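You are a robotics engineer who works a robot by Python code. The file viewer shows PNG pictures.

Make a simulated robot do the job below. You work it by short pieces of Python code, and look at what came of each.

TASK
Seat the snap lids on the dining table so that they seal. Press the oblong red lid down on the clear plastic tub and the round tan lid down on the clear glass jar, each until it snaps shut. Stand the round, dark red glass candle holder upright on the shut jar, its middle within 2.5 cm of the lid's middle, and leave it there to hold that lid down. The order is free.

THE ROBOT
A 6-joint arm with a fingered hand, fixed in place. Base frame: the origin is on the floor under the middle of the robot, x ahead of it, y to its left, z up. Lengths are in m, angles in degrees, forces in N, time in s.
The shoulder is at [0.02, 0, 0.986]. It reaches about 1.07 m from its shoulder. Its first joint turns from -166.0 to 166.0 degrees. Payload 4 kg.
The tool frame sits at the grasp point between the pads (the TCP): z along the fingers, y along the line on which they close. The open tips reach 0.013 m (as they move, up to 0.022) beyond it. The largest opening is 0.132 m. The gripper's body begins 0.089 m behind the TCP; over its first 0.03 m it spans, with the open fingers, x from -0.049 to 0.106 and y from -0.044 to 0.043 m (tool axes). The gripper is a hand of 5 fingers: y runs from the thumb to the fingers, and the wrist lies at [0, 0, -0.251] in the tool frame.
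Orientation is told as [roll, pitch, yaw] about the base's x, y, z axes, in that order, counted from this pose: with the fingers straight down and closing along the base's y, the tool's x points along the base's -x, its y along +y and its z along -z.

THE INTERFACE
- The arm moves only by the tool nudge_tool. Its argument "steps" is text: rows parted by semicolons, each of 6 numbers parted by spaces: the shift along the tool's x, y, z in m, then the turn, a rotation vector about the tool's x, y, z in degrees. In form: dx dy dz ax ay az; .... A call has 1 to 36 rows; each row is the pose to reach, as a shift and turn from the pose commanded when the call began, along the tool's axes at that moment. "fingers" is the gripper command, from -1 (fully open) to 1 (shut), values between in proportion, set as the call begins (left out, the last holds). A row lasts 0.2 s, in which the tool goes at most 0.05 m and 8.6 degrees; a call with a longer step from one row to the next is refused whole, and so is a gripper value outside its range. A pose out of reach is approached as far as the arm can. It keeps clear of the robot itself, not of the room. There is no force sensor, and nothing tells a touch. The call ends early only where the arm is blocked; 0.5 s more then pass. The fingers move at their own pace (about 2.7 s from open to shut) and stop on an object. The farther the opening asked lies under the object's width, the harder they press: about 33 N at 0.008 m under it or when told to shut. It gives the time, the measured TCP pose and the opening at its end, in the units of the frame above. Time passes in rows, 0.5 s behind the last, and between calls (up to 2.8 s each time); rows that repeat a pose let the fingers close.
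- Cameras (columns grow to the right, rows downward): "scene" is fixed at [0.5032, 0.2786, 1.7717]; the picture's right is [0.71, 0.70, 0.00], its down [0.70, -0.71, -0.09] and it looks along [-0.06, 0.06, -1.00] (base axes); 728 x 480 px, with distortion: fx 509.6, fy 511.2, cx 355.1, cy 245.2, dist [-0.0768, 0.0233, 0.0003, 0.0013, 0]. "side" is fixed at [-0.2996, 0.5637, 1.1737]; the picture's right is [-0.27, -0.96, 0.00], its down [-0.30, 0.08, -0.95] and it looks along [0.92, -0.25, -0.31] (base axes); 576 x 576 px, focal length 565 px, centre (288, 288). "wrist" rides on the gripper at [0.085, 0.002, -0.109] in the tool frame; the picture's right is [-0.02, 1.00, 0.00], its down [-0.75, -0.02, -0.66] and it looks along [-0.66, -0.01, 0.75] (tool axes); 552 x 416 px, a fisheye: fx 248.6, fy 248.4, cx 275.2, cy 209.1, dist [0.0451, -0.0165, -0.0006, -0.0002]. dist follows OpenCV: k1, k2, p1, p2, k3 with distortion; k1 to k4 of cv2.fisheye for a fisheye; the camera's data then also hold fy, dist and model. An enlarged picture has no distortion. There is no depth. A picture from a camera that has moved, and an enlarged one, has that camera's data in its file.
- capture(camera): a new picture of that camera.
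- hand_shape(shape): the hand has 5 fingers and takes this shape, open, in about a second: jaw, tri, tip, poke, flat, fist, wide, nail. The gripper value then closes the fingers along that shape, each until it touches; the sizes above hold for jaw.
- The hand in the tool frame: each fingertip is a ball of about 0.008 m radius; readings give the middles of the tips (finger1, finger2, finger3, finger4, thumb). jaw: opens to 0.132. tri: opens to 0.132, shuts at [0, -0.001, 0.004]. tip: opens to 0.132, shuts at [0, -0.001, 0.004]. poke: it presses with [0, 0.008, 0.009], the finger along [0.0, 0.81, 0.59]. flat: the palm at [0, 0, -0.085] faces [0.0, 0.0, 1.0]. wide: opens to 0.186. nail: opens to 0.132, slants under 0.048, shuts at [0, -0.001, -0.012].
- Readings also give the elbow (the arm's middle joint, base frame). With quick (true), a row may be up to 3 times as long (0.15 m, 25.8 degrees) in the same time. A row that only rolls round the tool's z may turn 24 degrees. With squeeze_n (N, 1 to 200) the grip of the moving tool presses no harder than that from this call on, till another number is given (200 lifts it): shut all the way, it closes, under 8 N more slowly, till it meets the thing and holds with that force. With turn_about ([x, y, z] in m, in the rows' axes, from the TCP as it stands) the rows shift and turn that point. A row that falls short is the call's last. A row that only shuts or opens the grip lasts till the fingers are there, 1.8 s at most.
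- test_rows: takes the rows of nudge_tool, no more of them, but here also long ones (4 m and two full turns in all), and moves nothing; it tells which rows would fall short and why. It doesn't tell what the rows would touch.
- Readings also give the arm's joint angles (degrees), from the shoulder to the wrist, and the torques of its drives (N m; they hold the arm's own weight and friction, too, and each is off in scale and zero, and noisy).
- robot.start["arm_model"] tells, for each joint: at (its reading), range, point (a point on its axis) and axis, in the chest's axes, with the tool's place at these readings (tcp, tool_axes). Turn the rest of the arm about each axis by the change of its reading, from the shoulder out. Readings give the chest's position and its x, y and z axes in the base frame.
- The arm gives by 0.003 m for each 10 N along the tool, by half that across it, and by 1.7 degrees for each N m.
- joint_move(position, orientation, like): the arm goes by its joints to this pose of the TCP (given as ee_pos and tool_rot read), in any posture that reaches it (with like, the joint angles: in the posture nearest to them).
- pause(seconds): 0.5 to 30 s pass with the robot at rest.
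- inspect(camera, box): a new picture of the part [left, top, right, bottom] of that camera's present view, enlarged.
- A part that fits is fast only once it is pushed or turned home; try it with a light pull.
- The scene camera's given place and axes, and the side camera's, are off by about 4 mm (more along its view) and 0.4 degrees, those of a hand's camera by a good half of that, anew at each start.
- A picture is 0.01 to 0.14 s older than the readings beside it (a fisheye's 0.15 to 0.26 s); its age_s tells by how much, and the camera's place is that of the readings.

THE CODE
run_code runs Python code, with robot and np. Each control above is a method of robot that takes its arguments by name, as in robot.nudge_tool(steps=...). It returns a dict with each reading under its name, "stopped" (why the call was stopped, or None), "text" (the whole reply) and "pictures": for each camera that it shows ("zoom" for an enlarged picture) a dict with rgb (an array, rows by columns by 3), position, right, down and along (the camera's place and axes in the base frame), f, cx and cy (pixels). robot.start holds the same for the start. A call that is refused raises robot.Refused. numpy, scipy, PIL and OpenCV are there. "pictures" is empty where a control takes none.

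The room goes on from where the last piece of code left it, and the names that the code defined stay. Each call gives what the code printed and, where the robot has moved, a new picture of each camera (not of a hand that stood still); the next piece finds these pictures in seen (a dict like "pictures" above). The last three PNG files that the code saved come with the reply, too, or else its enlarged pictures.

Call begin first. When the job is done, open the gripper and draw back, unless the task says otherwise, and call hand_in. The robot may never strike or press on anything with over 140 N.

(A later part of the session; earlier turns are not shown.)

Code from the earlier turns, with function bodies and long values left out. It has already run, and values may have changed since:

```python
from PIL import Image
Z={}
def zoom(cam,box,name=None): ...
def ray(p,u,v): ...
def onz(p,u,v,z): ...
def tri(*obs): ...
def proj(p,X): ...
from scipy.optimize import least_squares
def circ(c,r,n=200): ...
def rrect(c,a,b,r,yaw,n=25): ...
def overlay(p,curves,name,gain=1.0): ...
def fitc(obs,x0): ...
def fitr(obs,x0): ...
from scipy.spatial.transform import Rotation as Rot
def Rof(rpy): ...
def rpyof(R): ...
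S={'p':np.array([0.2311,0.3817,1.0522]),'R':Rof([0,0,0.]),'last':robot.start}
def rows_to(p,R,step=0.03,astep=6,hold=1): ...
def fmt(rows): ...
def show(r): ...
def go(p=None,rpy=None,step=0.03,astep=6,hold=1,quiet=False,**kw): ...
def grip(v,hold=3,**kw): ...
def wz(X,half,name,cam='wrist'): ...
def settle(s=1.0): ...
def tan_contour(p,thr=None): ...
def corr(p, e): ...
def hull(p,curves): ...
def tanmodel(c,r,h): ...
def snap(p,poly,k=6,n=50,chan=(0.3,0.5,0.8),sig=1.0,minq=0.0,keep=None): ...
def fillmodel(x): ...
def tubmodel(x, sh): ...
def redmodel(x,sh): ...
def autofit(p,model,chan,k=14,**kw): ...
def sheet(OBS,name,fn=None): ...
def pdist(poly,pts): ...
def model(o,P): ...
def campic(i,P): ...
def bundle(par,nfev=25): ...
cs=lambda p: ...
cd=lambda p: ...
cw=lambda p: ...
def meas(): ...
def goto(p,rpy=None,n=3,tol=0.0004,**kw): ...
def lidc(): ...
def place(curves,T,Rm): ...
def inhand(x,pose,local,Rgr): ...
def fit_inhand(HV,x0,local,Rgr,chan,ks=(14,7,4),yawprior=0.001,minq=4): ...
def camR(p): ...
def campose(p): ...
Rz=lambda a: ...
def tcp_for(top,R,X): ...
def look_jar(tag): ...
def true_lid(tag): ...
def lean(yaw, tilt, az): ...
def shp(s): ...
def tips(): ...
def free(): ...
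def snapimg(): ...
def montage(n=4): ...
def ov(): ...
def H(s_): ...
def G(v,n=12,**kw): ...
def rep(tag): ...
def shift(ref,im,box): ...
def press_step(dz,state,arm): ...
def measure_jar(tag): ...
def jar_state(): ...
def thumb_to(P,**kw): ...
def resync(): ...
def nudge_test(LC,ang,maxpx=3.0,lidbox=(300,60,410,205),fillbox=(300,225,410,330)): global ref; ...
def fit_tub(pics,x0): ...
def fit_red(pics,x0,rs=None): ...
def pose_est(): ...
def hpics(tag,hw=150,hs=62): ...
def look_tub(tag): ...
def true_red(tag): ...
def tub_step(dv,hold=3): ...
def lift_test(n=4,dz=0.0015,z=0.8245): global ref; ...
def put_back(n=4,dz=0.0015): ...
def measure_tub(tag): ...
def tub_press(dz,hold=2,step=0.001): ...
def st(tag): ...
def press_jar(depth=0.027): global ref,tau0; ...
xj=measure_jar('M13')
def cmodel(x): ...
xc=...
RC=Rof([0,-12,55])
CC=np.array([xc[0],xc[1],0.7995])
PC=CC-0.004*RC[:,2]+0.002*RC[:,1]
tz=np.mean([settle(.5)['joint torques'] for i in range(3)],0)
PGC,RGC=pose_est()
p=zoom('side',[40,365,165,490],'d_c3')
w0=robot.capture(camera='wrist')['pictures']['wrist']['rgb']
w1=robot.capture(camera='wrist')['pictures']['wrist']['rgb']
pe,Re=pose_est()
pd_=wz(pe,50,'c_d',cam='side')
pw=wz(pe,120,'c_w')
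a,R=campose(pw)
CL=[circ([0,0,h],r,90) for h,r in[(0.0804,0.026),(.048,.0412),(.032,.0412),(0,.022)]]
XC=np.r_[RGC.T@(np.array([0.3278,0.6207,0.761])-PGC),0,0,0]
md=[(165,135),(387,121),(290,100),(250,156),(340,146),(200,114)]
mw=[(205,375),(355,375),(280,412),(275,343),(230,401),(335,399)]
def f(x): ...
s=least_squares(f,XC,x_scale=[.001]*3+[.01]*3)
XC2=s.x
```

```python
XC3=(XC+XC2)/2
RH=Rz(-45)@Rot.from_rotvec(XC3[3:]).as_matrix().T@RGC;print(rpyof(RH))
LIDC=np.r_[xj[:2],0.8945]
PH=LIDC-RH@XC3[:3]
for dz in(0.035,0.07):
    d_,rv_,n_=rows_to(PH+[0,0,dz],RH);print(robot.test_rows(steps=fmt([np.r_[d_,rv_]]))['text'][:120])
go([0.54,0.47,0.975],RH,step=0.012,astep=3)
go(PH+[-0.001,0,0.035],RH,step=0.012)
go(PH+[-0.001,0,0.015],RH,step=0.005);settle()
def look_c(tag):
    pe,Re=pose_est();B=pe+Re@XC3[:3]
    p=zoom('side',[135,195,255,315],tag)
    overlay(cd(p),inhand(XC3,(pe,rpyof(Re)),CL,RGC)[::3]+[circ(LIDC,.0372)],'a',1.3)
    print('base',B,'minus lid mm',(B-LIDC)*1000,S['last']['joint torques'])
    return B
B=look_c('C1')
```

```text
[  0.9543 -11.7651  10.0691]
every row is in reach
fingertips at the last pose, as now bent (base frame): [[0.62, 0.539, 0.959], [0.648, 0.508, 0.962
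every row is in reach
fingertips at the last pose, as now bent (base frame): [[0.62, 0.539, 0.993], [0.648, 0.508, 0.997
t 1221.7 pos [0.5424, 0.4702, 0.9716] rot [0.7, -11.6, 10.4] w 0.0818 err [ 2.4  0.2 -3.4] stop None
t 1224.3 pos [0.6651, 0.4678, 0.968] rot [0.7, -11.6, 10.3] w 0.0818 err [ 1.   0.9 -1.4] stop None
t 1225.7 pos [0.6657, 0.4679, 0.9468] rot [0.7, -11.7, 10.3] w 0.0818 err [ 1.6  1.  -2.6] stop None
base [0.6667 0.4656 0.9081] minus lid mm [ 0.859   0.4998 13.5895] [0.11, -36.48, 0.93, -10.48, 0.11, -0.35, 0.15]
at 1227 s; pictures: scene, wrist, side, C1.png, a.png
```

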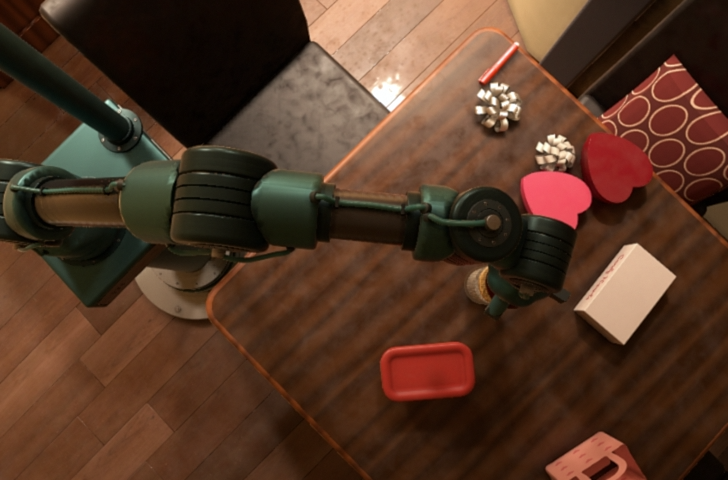

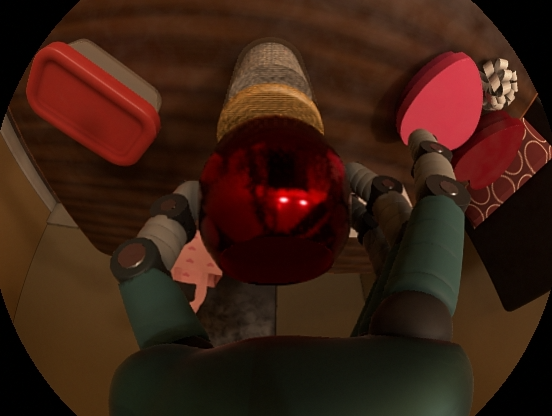

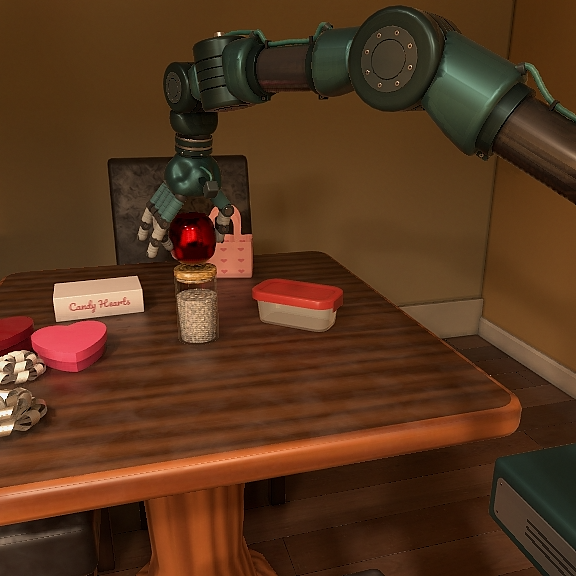

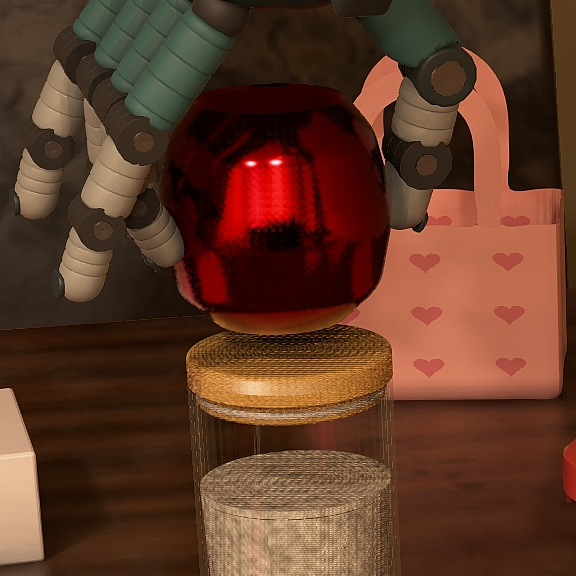

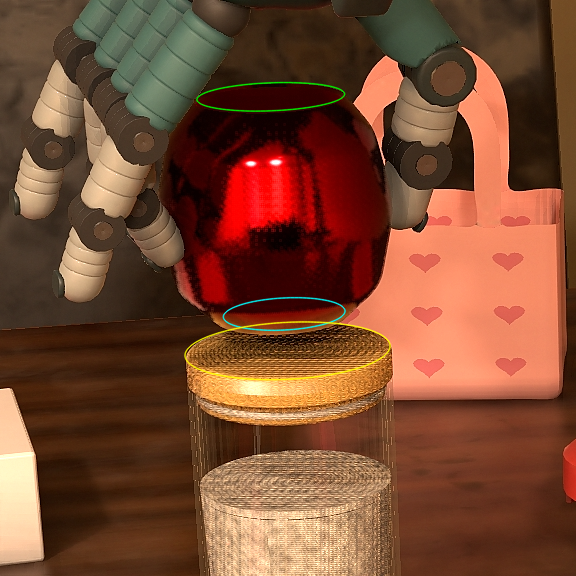

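```python
go(S['p']+[-0.0005,-0.0005,-0.009],step=0.002,quiet=True);settle(.5)
tz=np.mean([settle(.5)['joint torques'] for i in range(3)],0)
ref=zoom('side',[150,250,246,346])['rgb']
for i in range(10):
    r=go(S['p']+[0,0,-0.001],step=0.001,quiet=True,hold=3)
    F=((r['joint torques'][1]-tz[1])/.798+(r['joint torques'][3]-tz[3])/.39)/2
    pe,Re=pose_est();B=pe+Re@XC3[:3];p=zoom('side',[150,250,246,346])
    print('base-lid',((B-LIDC)*1000).round(1),'F %.1f'%F,'lid',shift(ref,p['rgb'],(135,140,410,215))[:2],'fill',shift(ref,p['rgb'],(140,225,410,330))[:2])
    if F>1.0:break
B=look_c('C2')
```

```text
base-lid [0.5 0.8 4.3] F 0.1 lid (0.0, 0.0) fill (-0.0, 0.0)
base-lid [1. 1. 3.] F 0.0 lid (0.0, 0.0) fill (-0.0, 0.0)
base-lid [-0.6 -0.7  2.6] F -0.2 lid (0.0, 0.0) fill (-0.0, 0.0)
base-lid [-0.2 -0.5  1.1] F 1.1 lid (0.1, 0.0) fill (-0.0, 0.0)
base [0.6656 0.4646 0.8956] minus lid mm [-0.1525 -0.5163  1.0846] [-0.06, -35.44, 1.01, -10.03, 0.12, -0.21, 0.12]
at 1234 s; pictures: scene, wrist, side, C2.png, a.png
```

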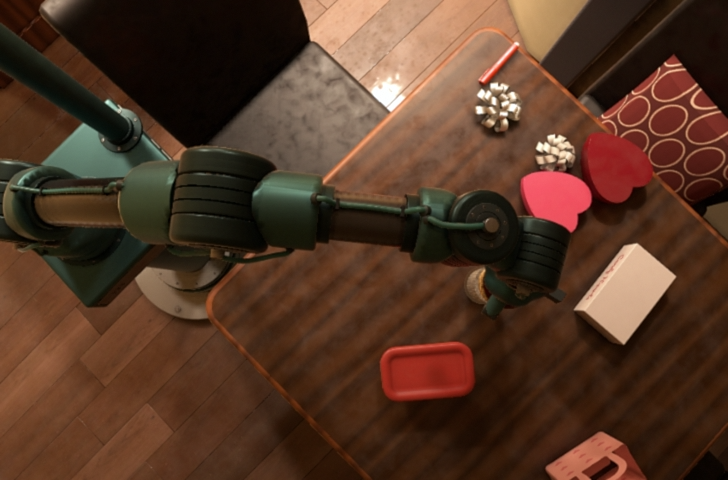

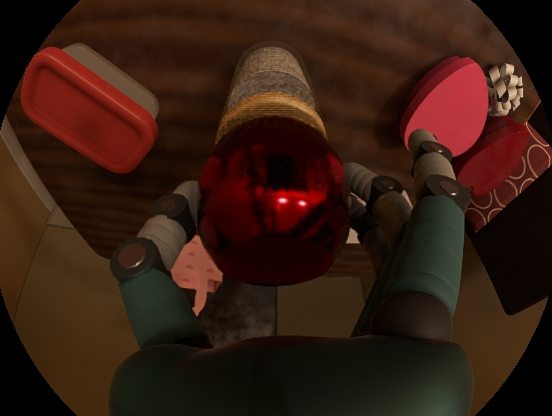

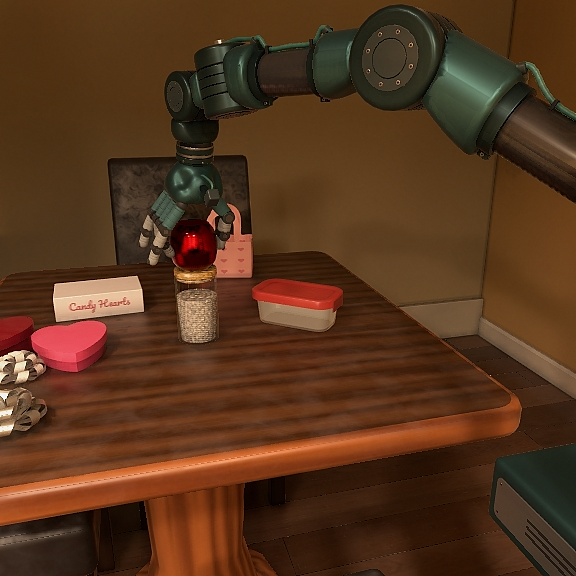

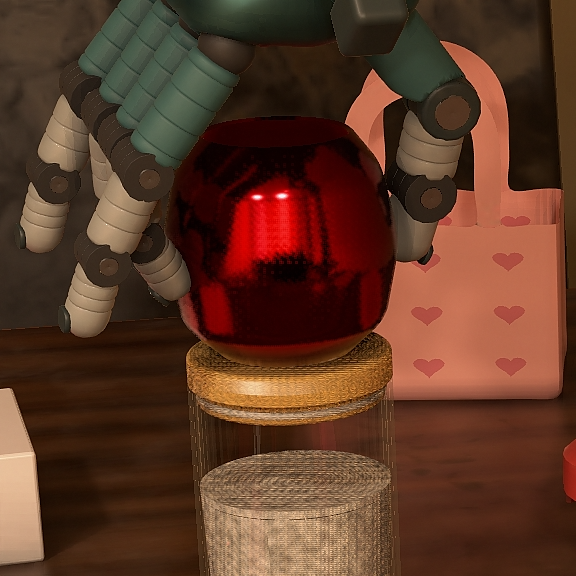

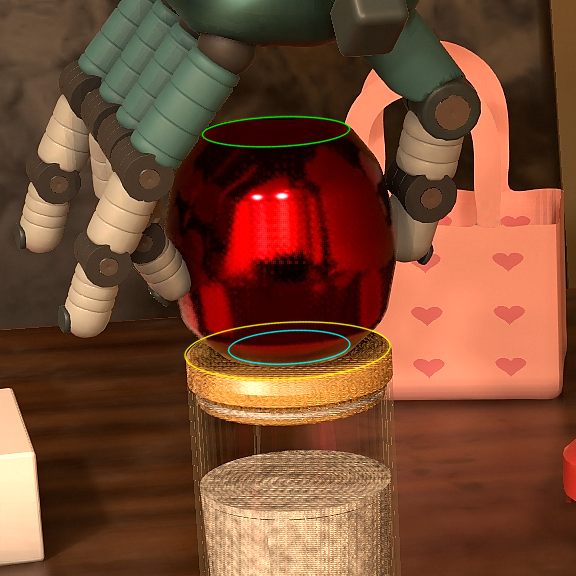

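```python
r=go(S['p']+[0,0,-0.0006],step=0.001,quiet=True,hold=3);print(r['joint torques'])
grip(-0.36,hold=6);grip(-0.95,hold=4,squeeze_n=200);settle(1)
p=zoom('side',[150,250,246,346]);print('lid',shift(ref,p['rgb'],(135,140,410,215)),'fill',shift(ref,p['rgb'],(140,225,410,330)))
p=zoom('side',[135,195,255,315],'C3')
up=np.array([-0.02,-0.004,0.075])
d_,rv_,n_=rows_to(S['p']+up,S['R']);print(robot.test_rows(steps=fmt([np.r_[d_,rv_]]))['text'][:200])
```

```text
[0.12, -33.1, 1.0, -9.05, 0.15, 0.03, 0.12]
grip -0.36 w 0.0899 [[0.0352, 0.1034, -0.0112], [0.011, 0.0523, 0.0055], [-0.0122, 0.0535, 0.0048], [-0.0346, 0.0973, -0.007], [-0.0003, -0.0565, 0.0035]] None
grip -0.95 w 0.1291 [[0.0352, 0.1034, -0.0112], [0.0118, 0.0723, 0.0055], [-0.012, 0.072, 0.0054], [-0.0352, 0.1013, -0.0097], [0.0002, -0.0753, 0.0031]] None
lid (-0.0, 0.0, 1.0) fill (0.1, 0.1, 1.0)
every row is in reach
fingertips at the last pose, as now bent (base frame): [[0.591, 0.558, 1.016], [0.622, 0.532, 1.003], [0.645, 0.536, 1.007], [0.659, 0.568, 1.028], [0.659, 0.39, 1.006]]
at 1240 s; pictures: scene, wrist, side, C3.png
```

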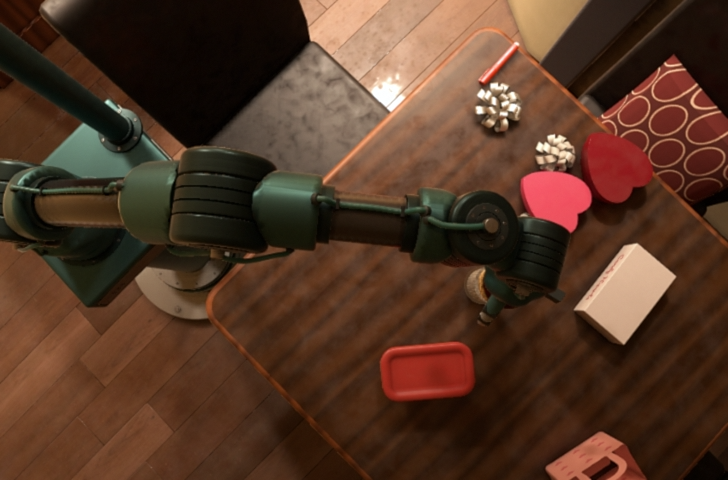

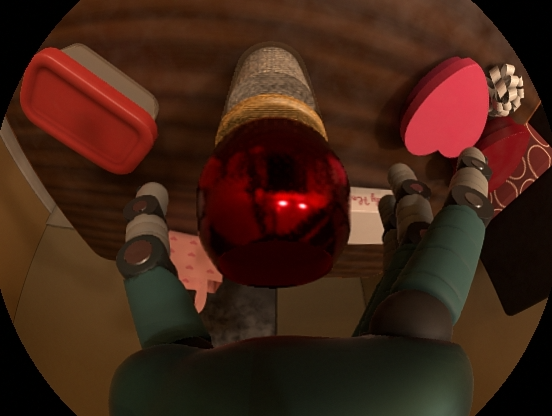

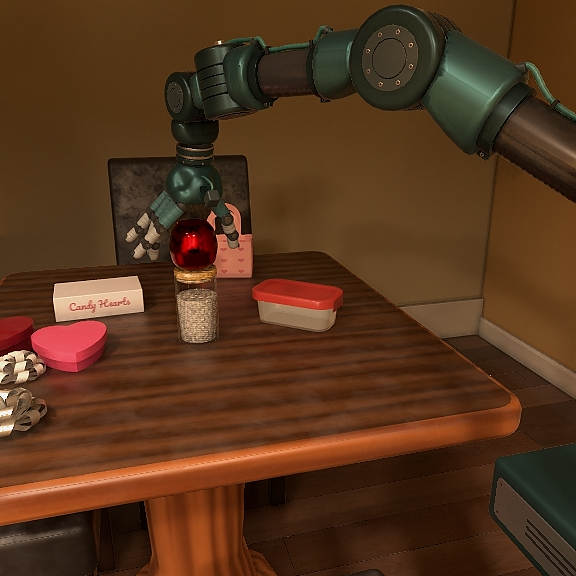

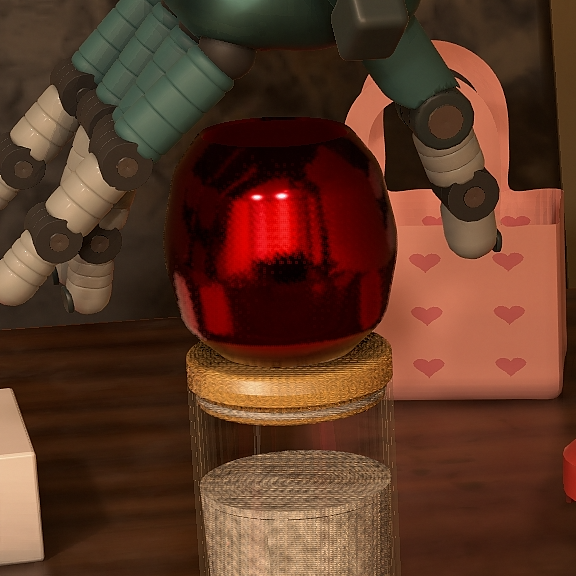

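```python
go(S['p']+up,step=0.01)
go([0.50,0.40,1.04],[0,-8,10],step=0.025)
go([0.38,0.33,1.04],[0,0,0],step=0.03);settle(2)
pd_=zoom('side',[125,205,270,350],'F_d');ps=zoom('scene',[455,243,545,323],'F_s')
x=np.r_[LIDC]
mk=lambda x:[c-[xc[0],xc[1],0.761]+x for c in cmodel(np.r_[xc[:-1],0.0262])]
for k in(10,5,3):
    Hs=lambda x:[hull(p,mk(x)) for p in(cd(pd_),cs(ps))]
    pts=[snap(p,h,k,100,chan=(0.3,-1.6,-0.5),minq=3) for p,h in zip((pd_,ps),Hs(x))]
    x=least_squares(lambda x:np.concatenate([pdist(h,q) for h,q in zip(Hs(x),pts)]),x,loss='cauchy',x_scale=.001).x
print('holder base',x,'minus lid mm',(x-LIDC)*1000)
p=zoom('side',[150,250,246,346]);print('lid',shift(Z['M13d']['rgb'],p['rgb'],(135,140,410,215)),'fill',shift(Z['M13d']['rgb'],p['rgb'],(140,225,410,330)))
xr_=measure_tub('N4')
overlay(cd(pd_),[mk(x)[i] for i in(0,4,8)]+[circ(LIDC,.0372)],'a',1.3);overlay(cs(ps),[mk(x)[i] for i in(4,8)]+[circ(LIDC,.0372)],'b',1.3)
now=robot.capture(camera='scene')['pictures']['scene']['rgb']
Image.fromarray(np.hstack([robot.start['pictures']['scene']['rgb'],now,np.clip(np.abs(now.astype(int)-robot.start['pictures']['scene']['rgb'])*3,0,255).astype(np.uint8)])).save('c.png')
```

```text
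t 1242.5 pos [0.6461, 0.4624, 1.0094] rot [0.7, -11.6, 10.3] w 0.1292 err [ 2.5 -0.  -1.4] stop None
t 1244.4 pos [0.5001, 0.4012, 1.0382] rot [0.0, -8.1, 10.2] w 0.1292 err [ 0.1  1.2 -1.8] stop None
t 1246.0 pos [0.3849, 0.3299, 1.0356] rot [0.2, -0.3, -0.1] w 0.1292 err [ 4.9 -0.1 -4.4] stop None
holder base [0.6663 0.4656 0.8959] minus lid mm [0.5443 0.493  1.3686]
lid (0.1, 0.2, 1.0) fill (-0.0, -0.0, 1.0)
N4 lid [0.6932 0.2687 0.8278] tilt [0.06 0.  ] yaw 49.41
at 1248 s; pictures: scene, wrist, side, N4s.png, a.png, b.png
```

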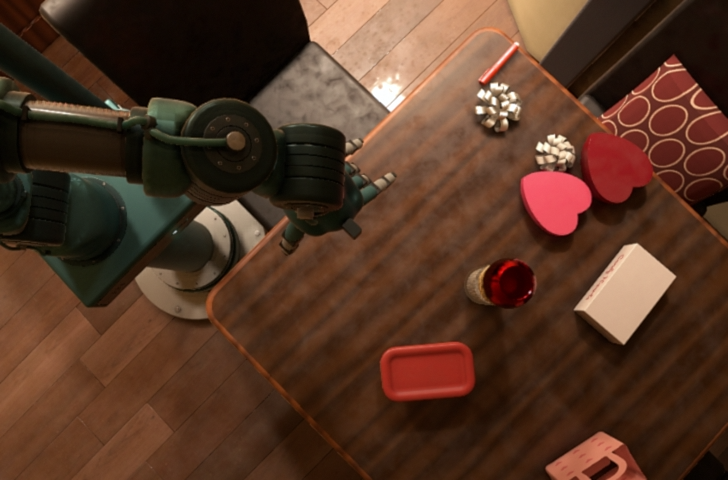

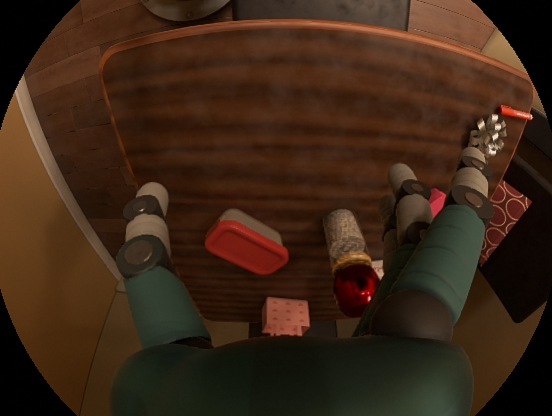

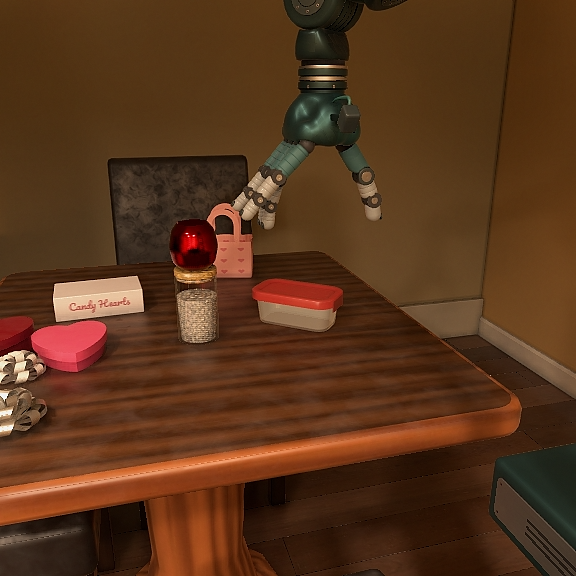

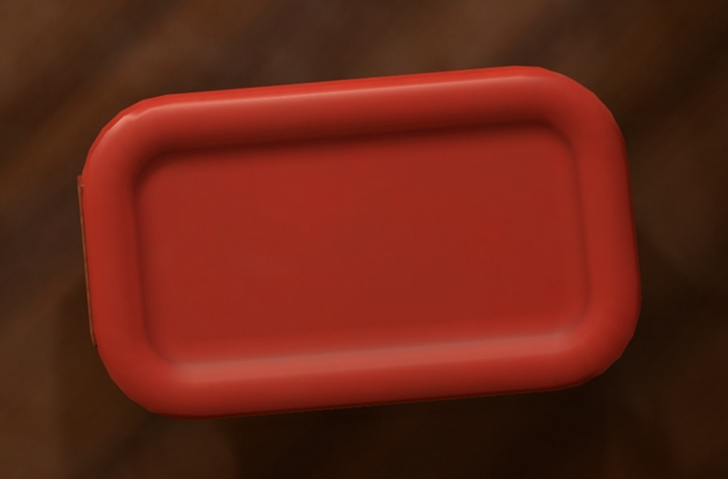

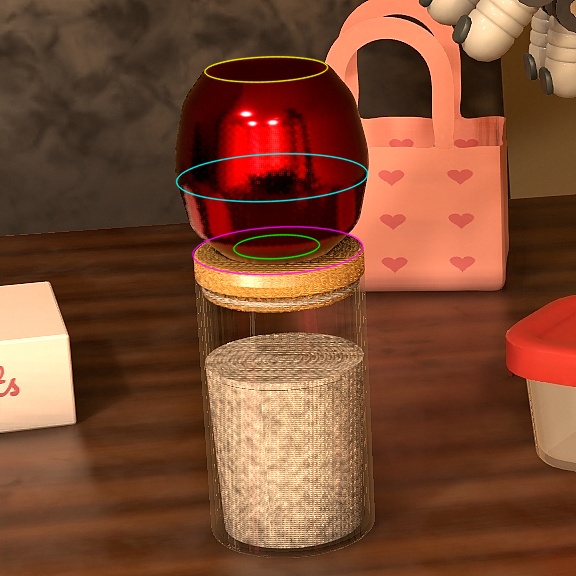

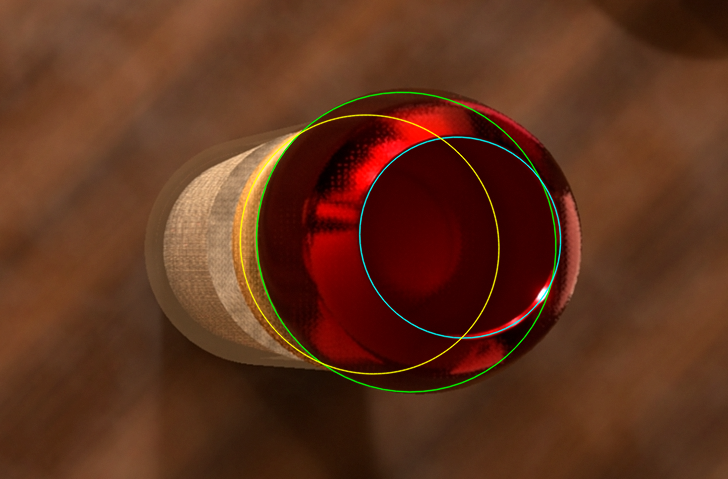

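```python
def base_z(tag,xy,yaw):
    p=Z[tag+'d'];q=cd(p)
    mk=lambda e:[rrect([xy[0]+e[0],xy[1]+e[1],0.761+e[2]],.0705,.0345,.02,yaw,12),rrect([xy[0]+e[0],xy[1]+e[1],0.80+e[2]],.076,.040,.024,yaw,12)]
    e=np.zeros(3)
    for k in(8,4,3):
        pts=snap(p,hull(q,mk(e)),k,160,chan=(0.1,.5,.8),minq=3,keep=lambda a,n:n[1]>0.8)
        e[2]=least_squares(lambda z:pdist(hull(q,mk([0,0,z[0]])),pts),[e[2]],loss='cauchy',x_scale=.001).x[0]
    return round(e[2]*1000,2),len(pts)
print('N1',base_z('N1',[0.6957,0.2455],49.5),'lid z .8271')
print('N2',base_z('N2',[0.6926,0.2690],49.29),'lid z .8278')
print('N3',base_z('N3',[0.6932,0.2687],49.41),'lid z .8278')
print('N4',base_z('N4',[0.6932,0.2687],49.41),'lid z .8278')
now=robot.capture(camera='scene')['pictures']['scene']['rgb']
Image.fromarray(np.vstack([np.hstack([robot.start['pictures']['scene']['rgb'],now]),np.hstack([np.clip(np.abs(now.astype(int)-robot.start['pictures']['scene']['rgb'])*3,0,255).astype(np.uint8),now*0])])).save('c.png')
```

```text
N1 (np.float64(-0.09), 53) lid z .8271
N2 (np.float64(-0.17), 53) lid z .8278
N3 (np.float64(-0.19), 53) lid z .8278
N4 (np.float64(-0.19), 53) lid z .8278
at 1248 s; pictures: c.png
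```

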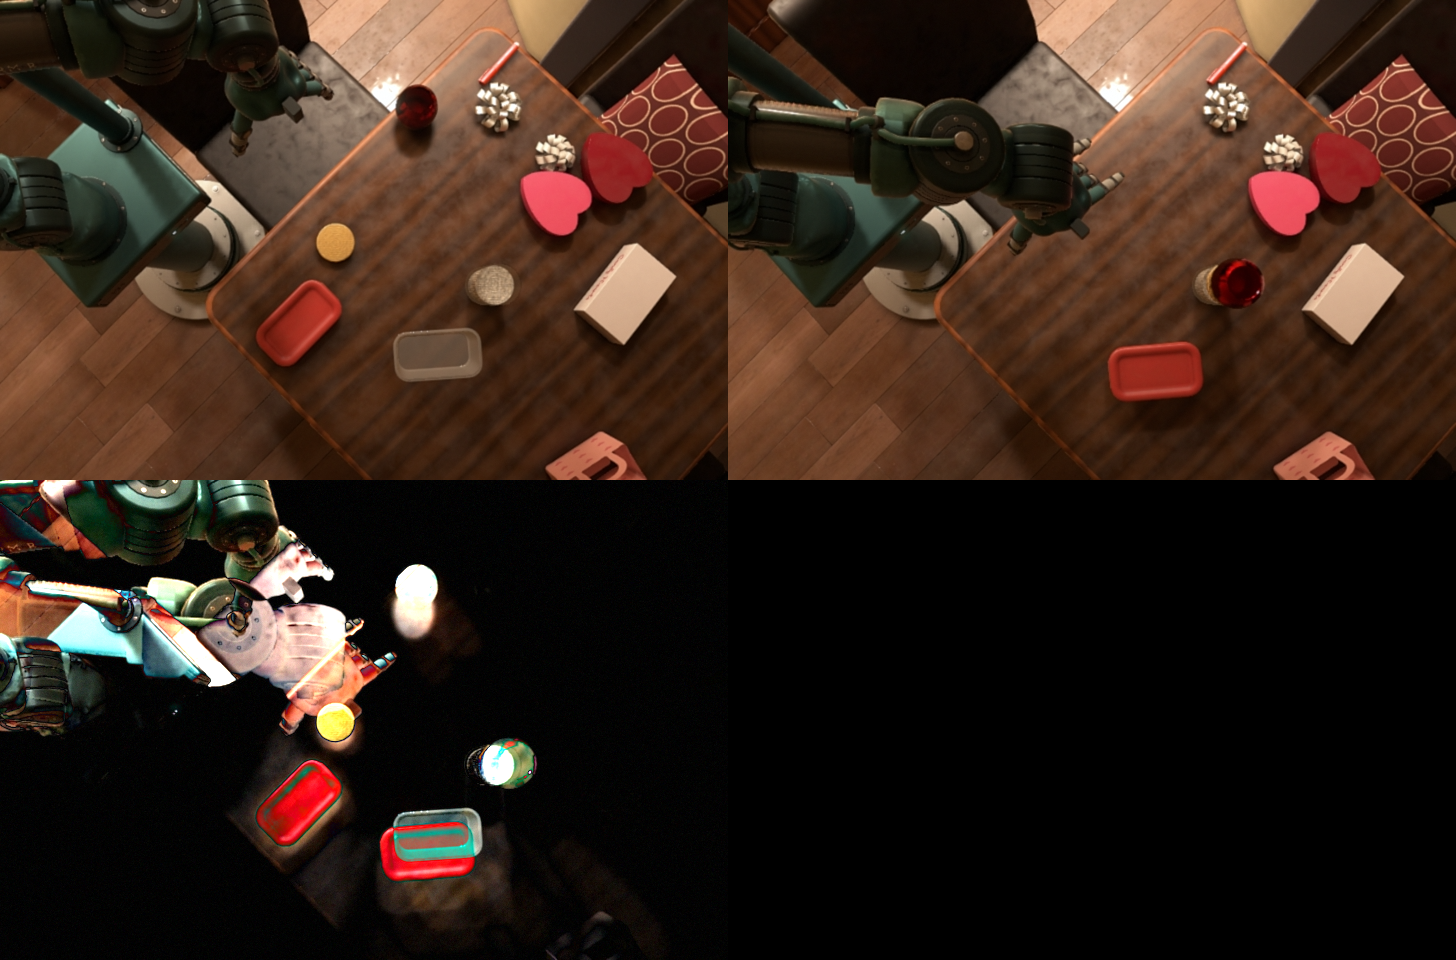

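```python
from PIL import Image
r1 = robot.capture(camera="scene")
r2 = robot.capture(camera="side")
print(r2["text"][:1200])
Image.fromarray(r1["pictures"]["scene"]["rgb"]).save("final_scene.png")
Image.fromarray(r2["pictures"]["side"]["rgb"]).save("final_side.png")
```

```text
taken
at 1248 s; pictures: final_scene.png, final_side.png
```

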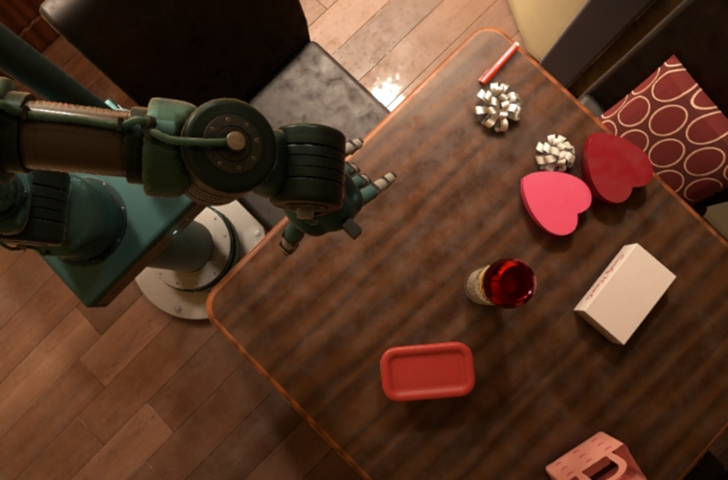

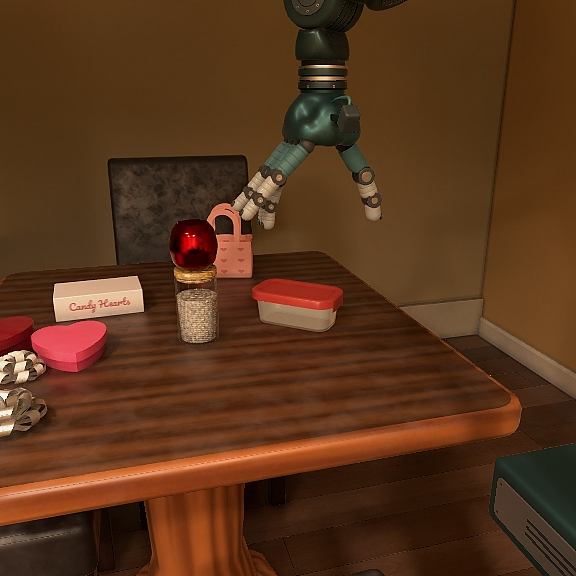

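Request:
hand_in()

```text
Handed in.
```

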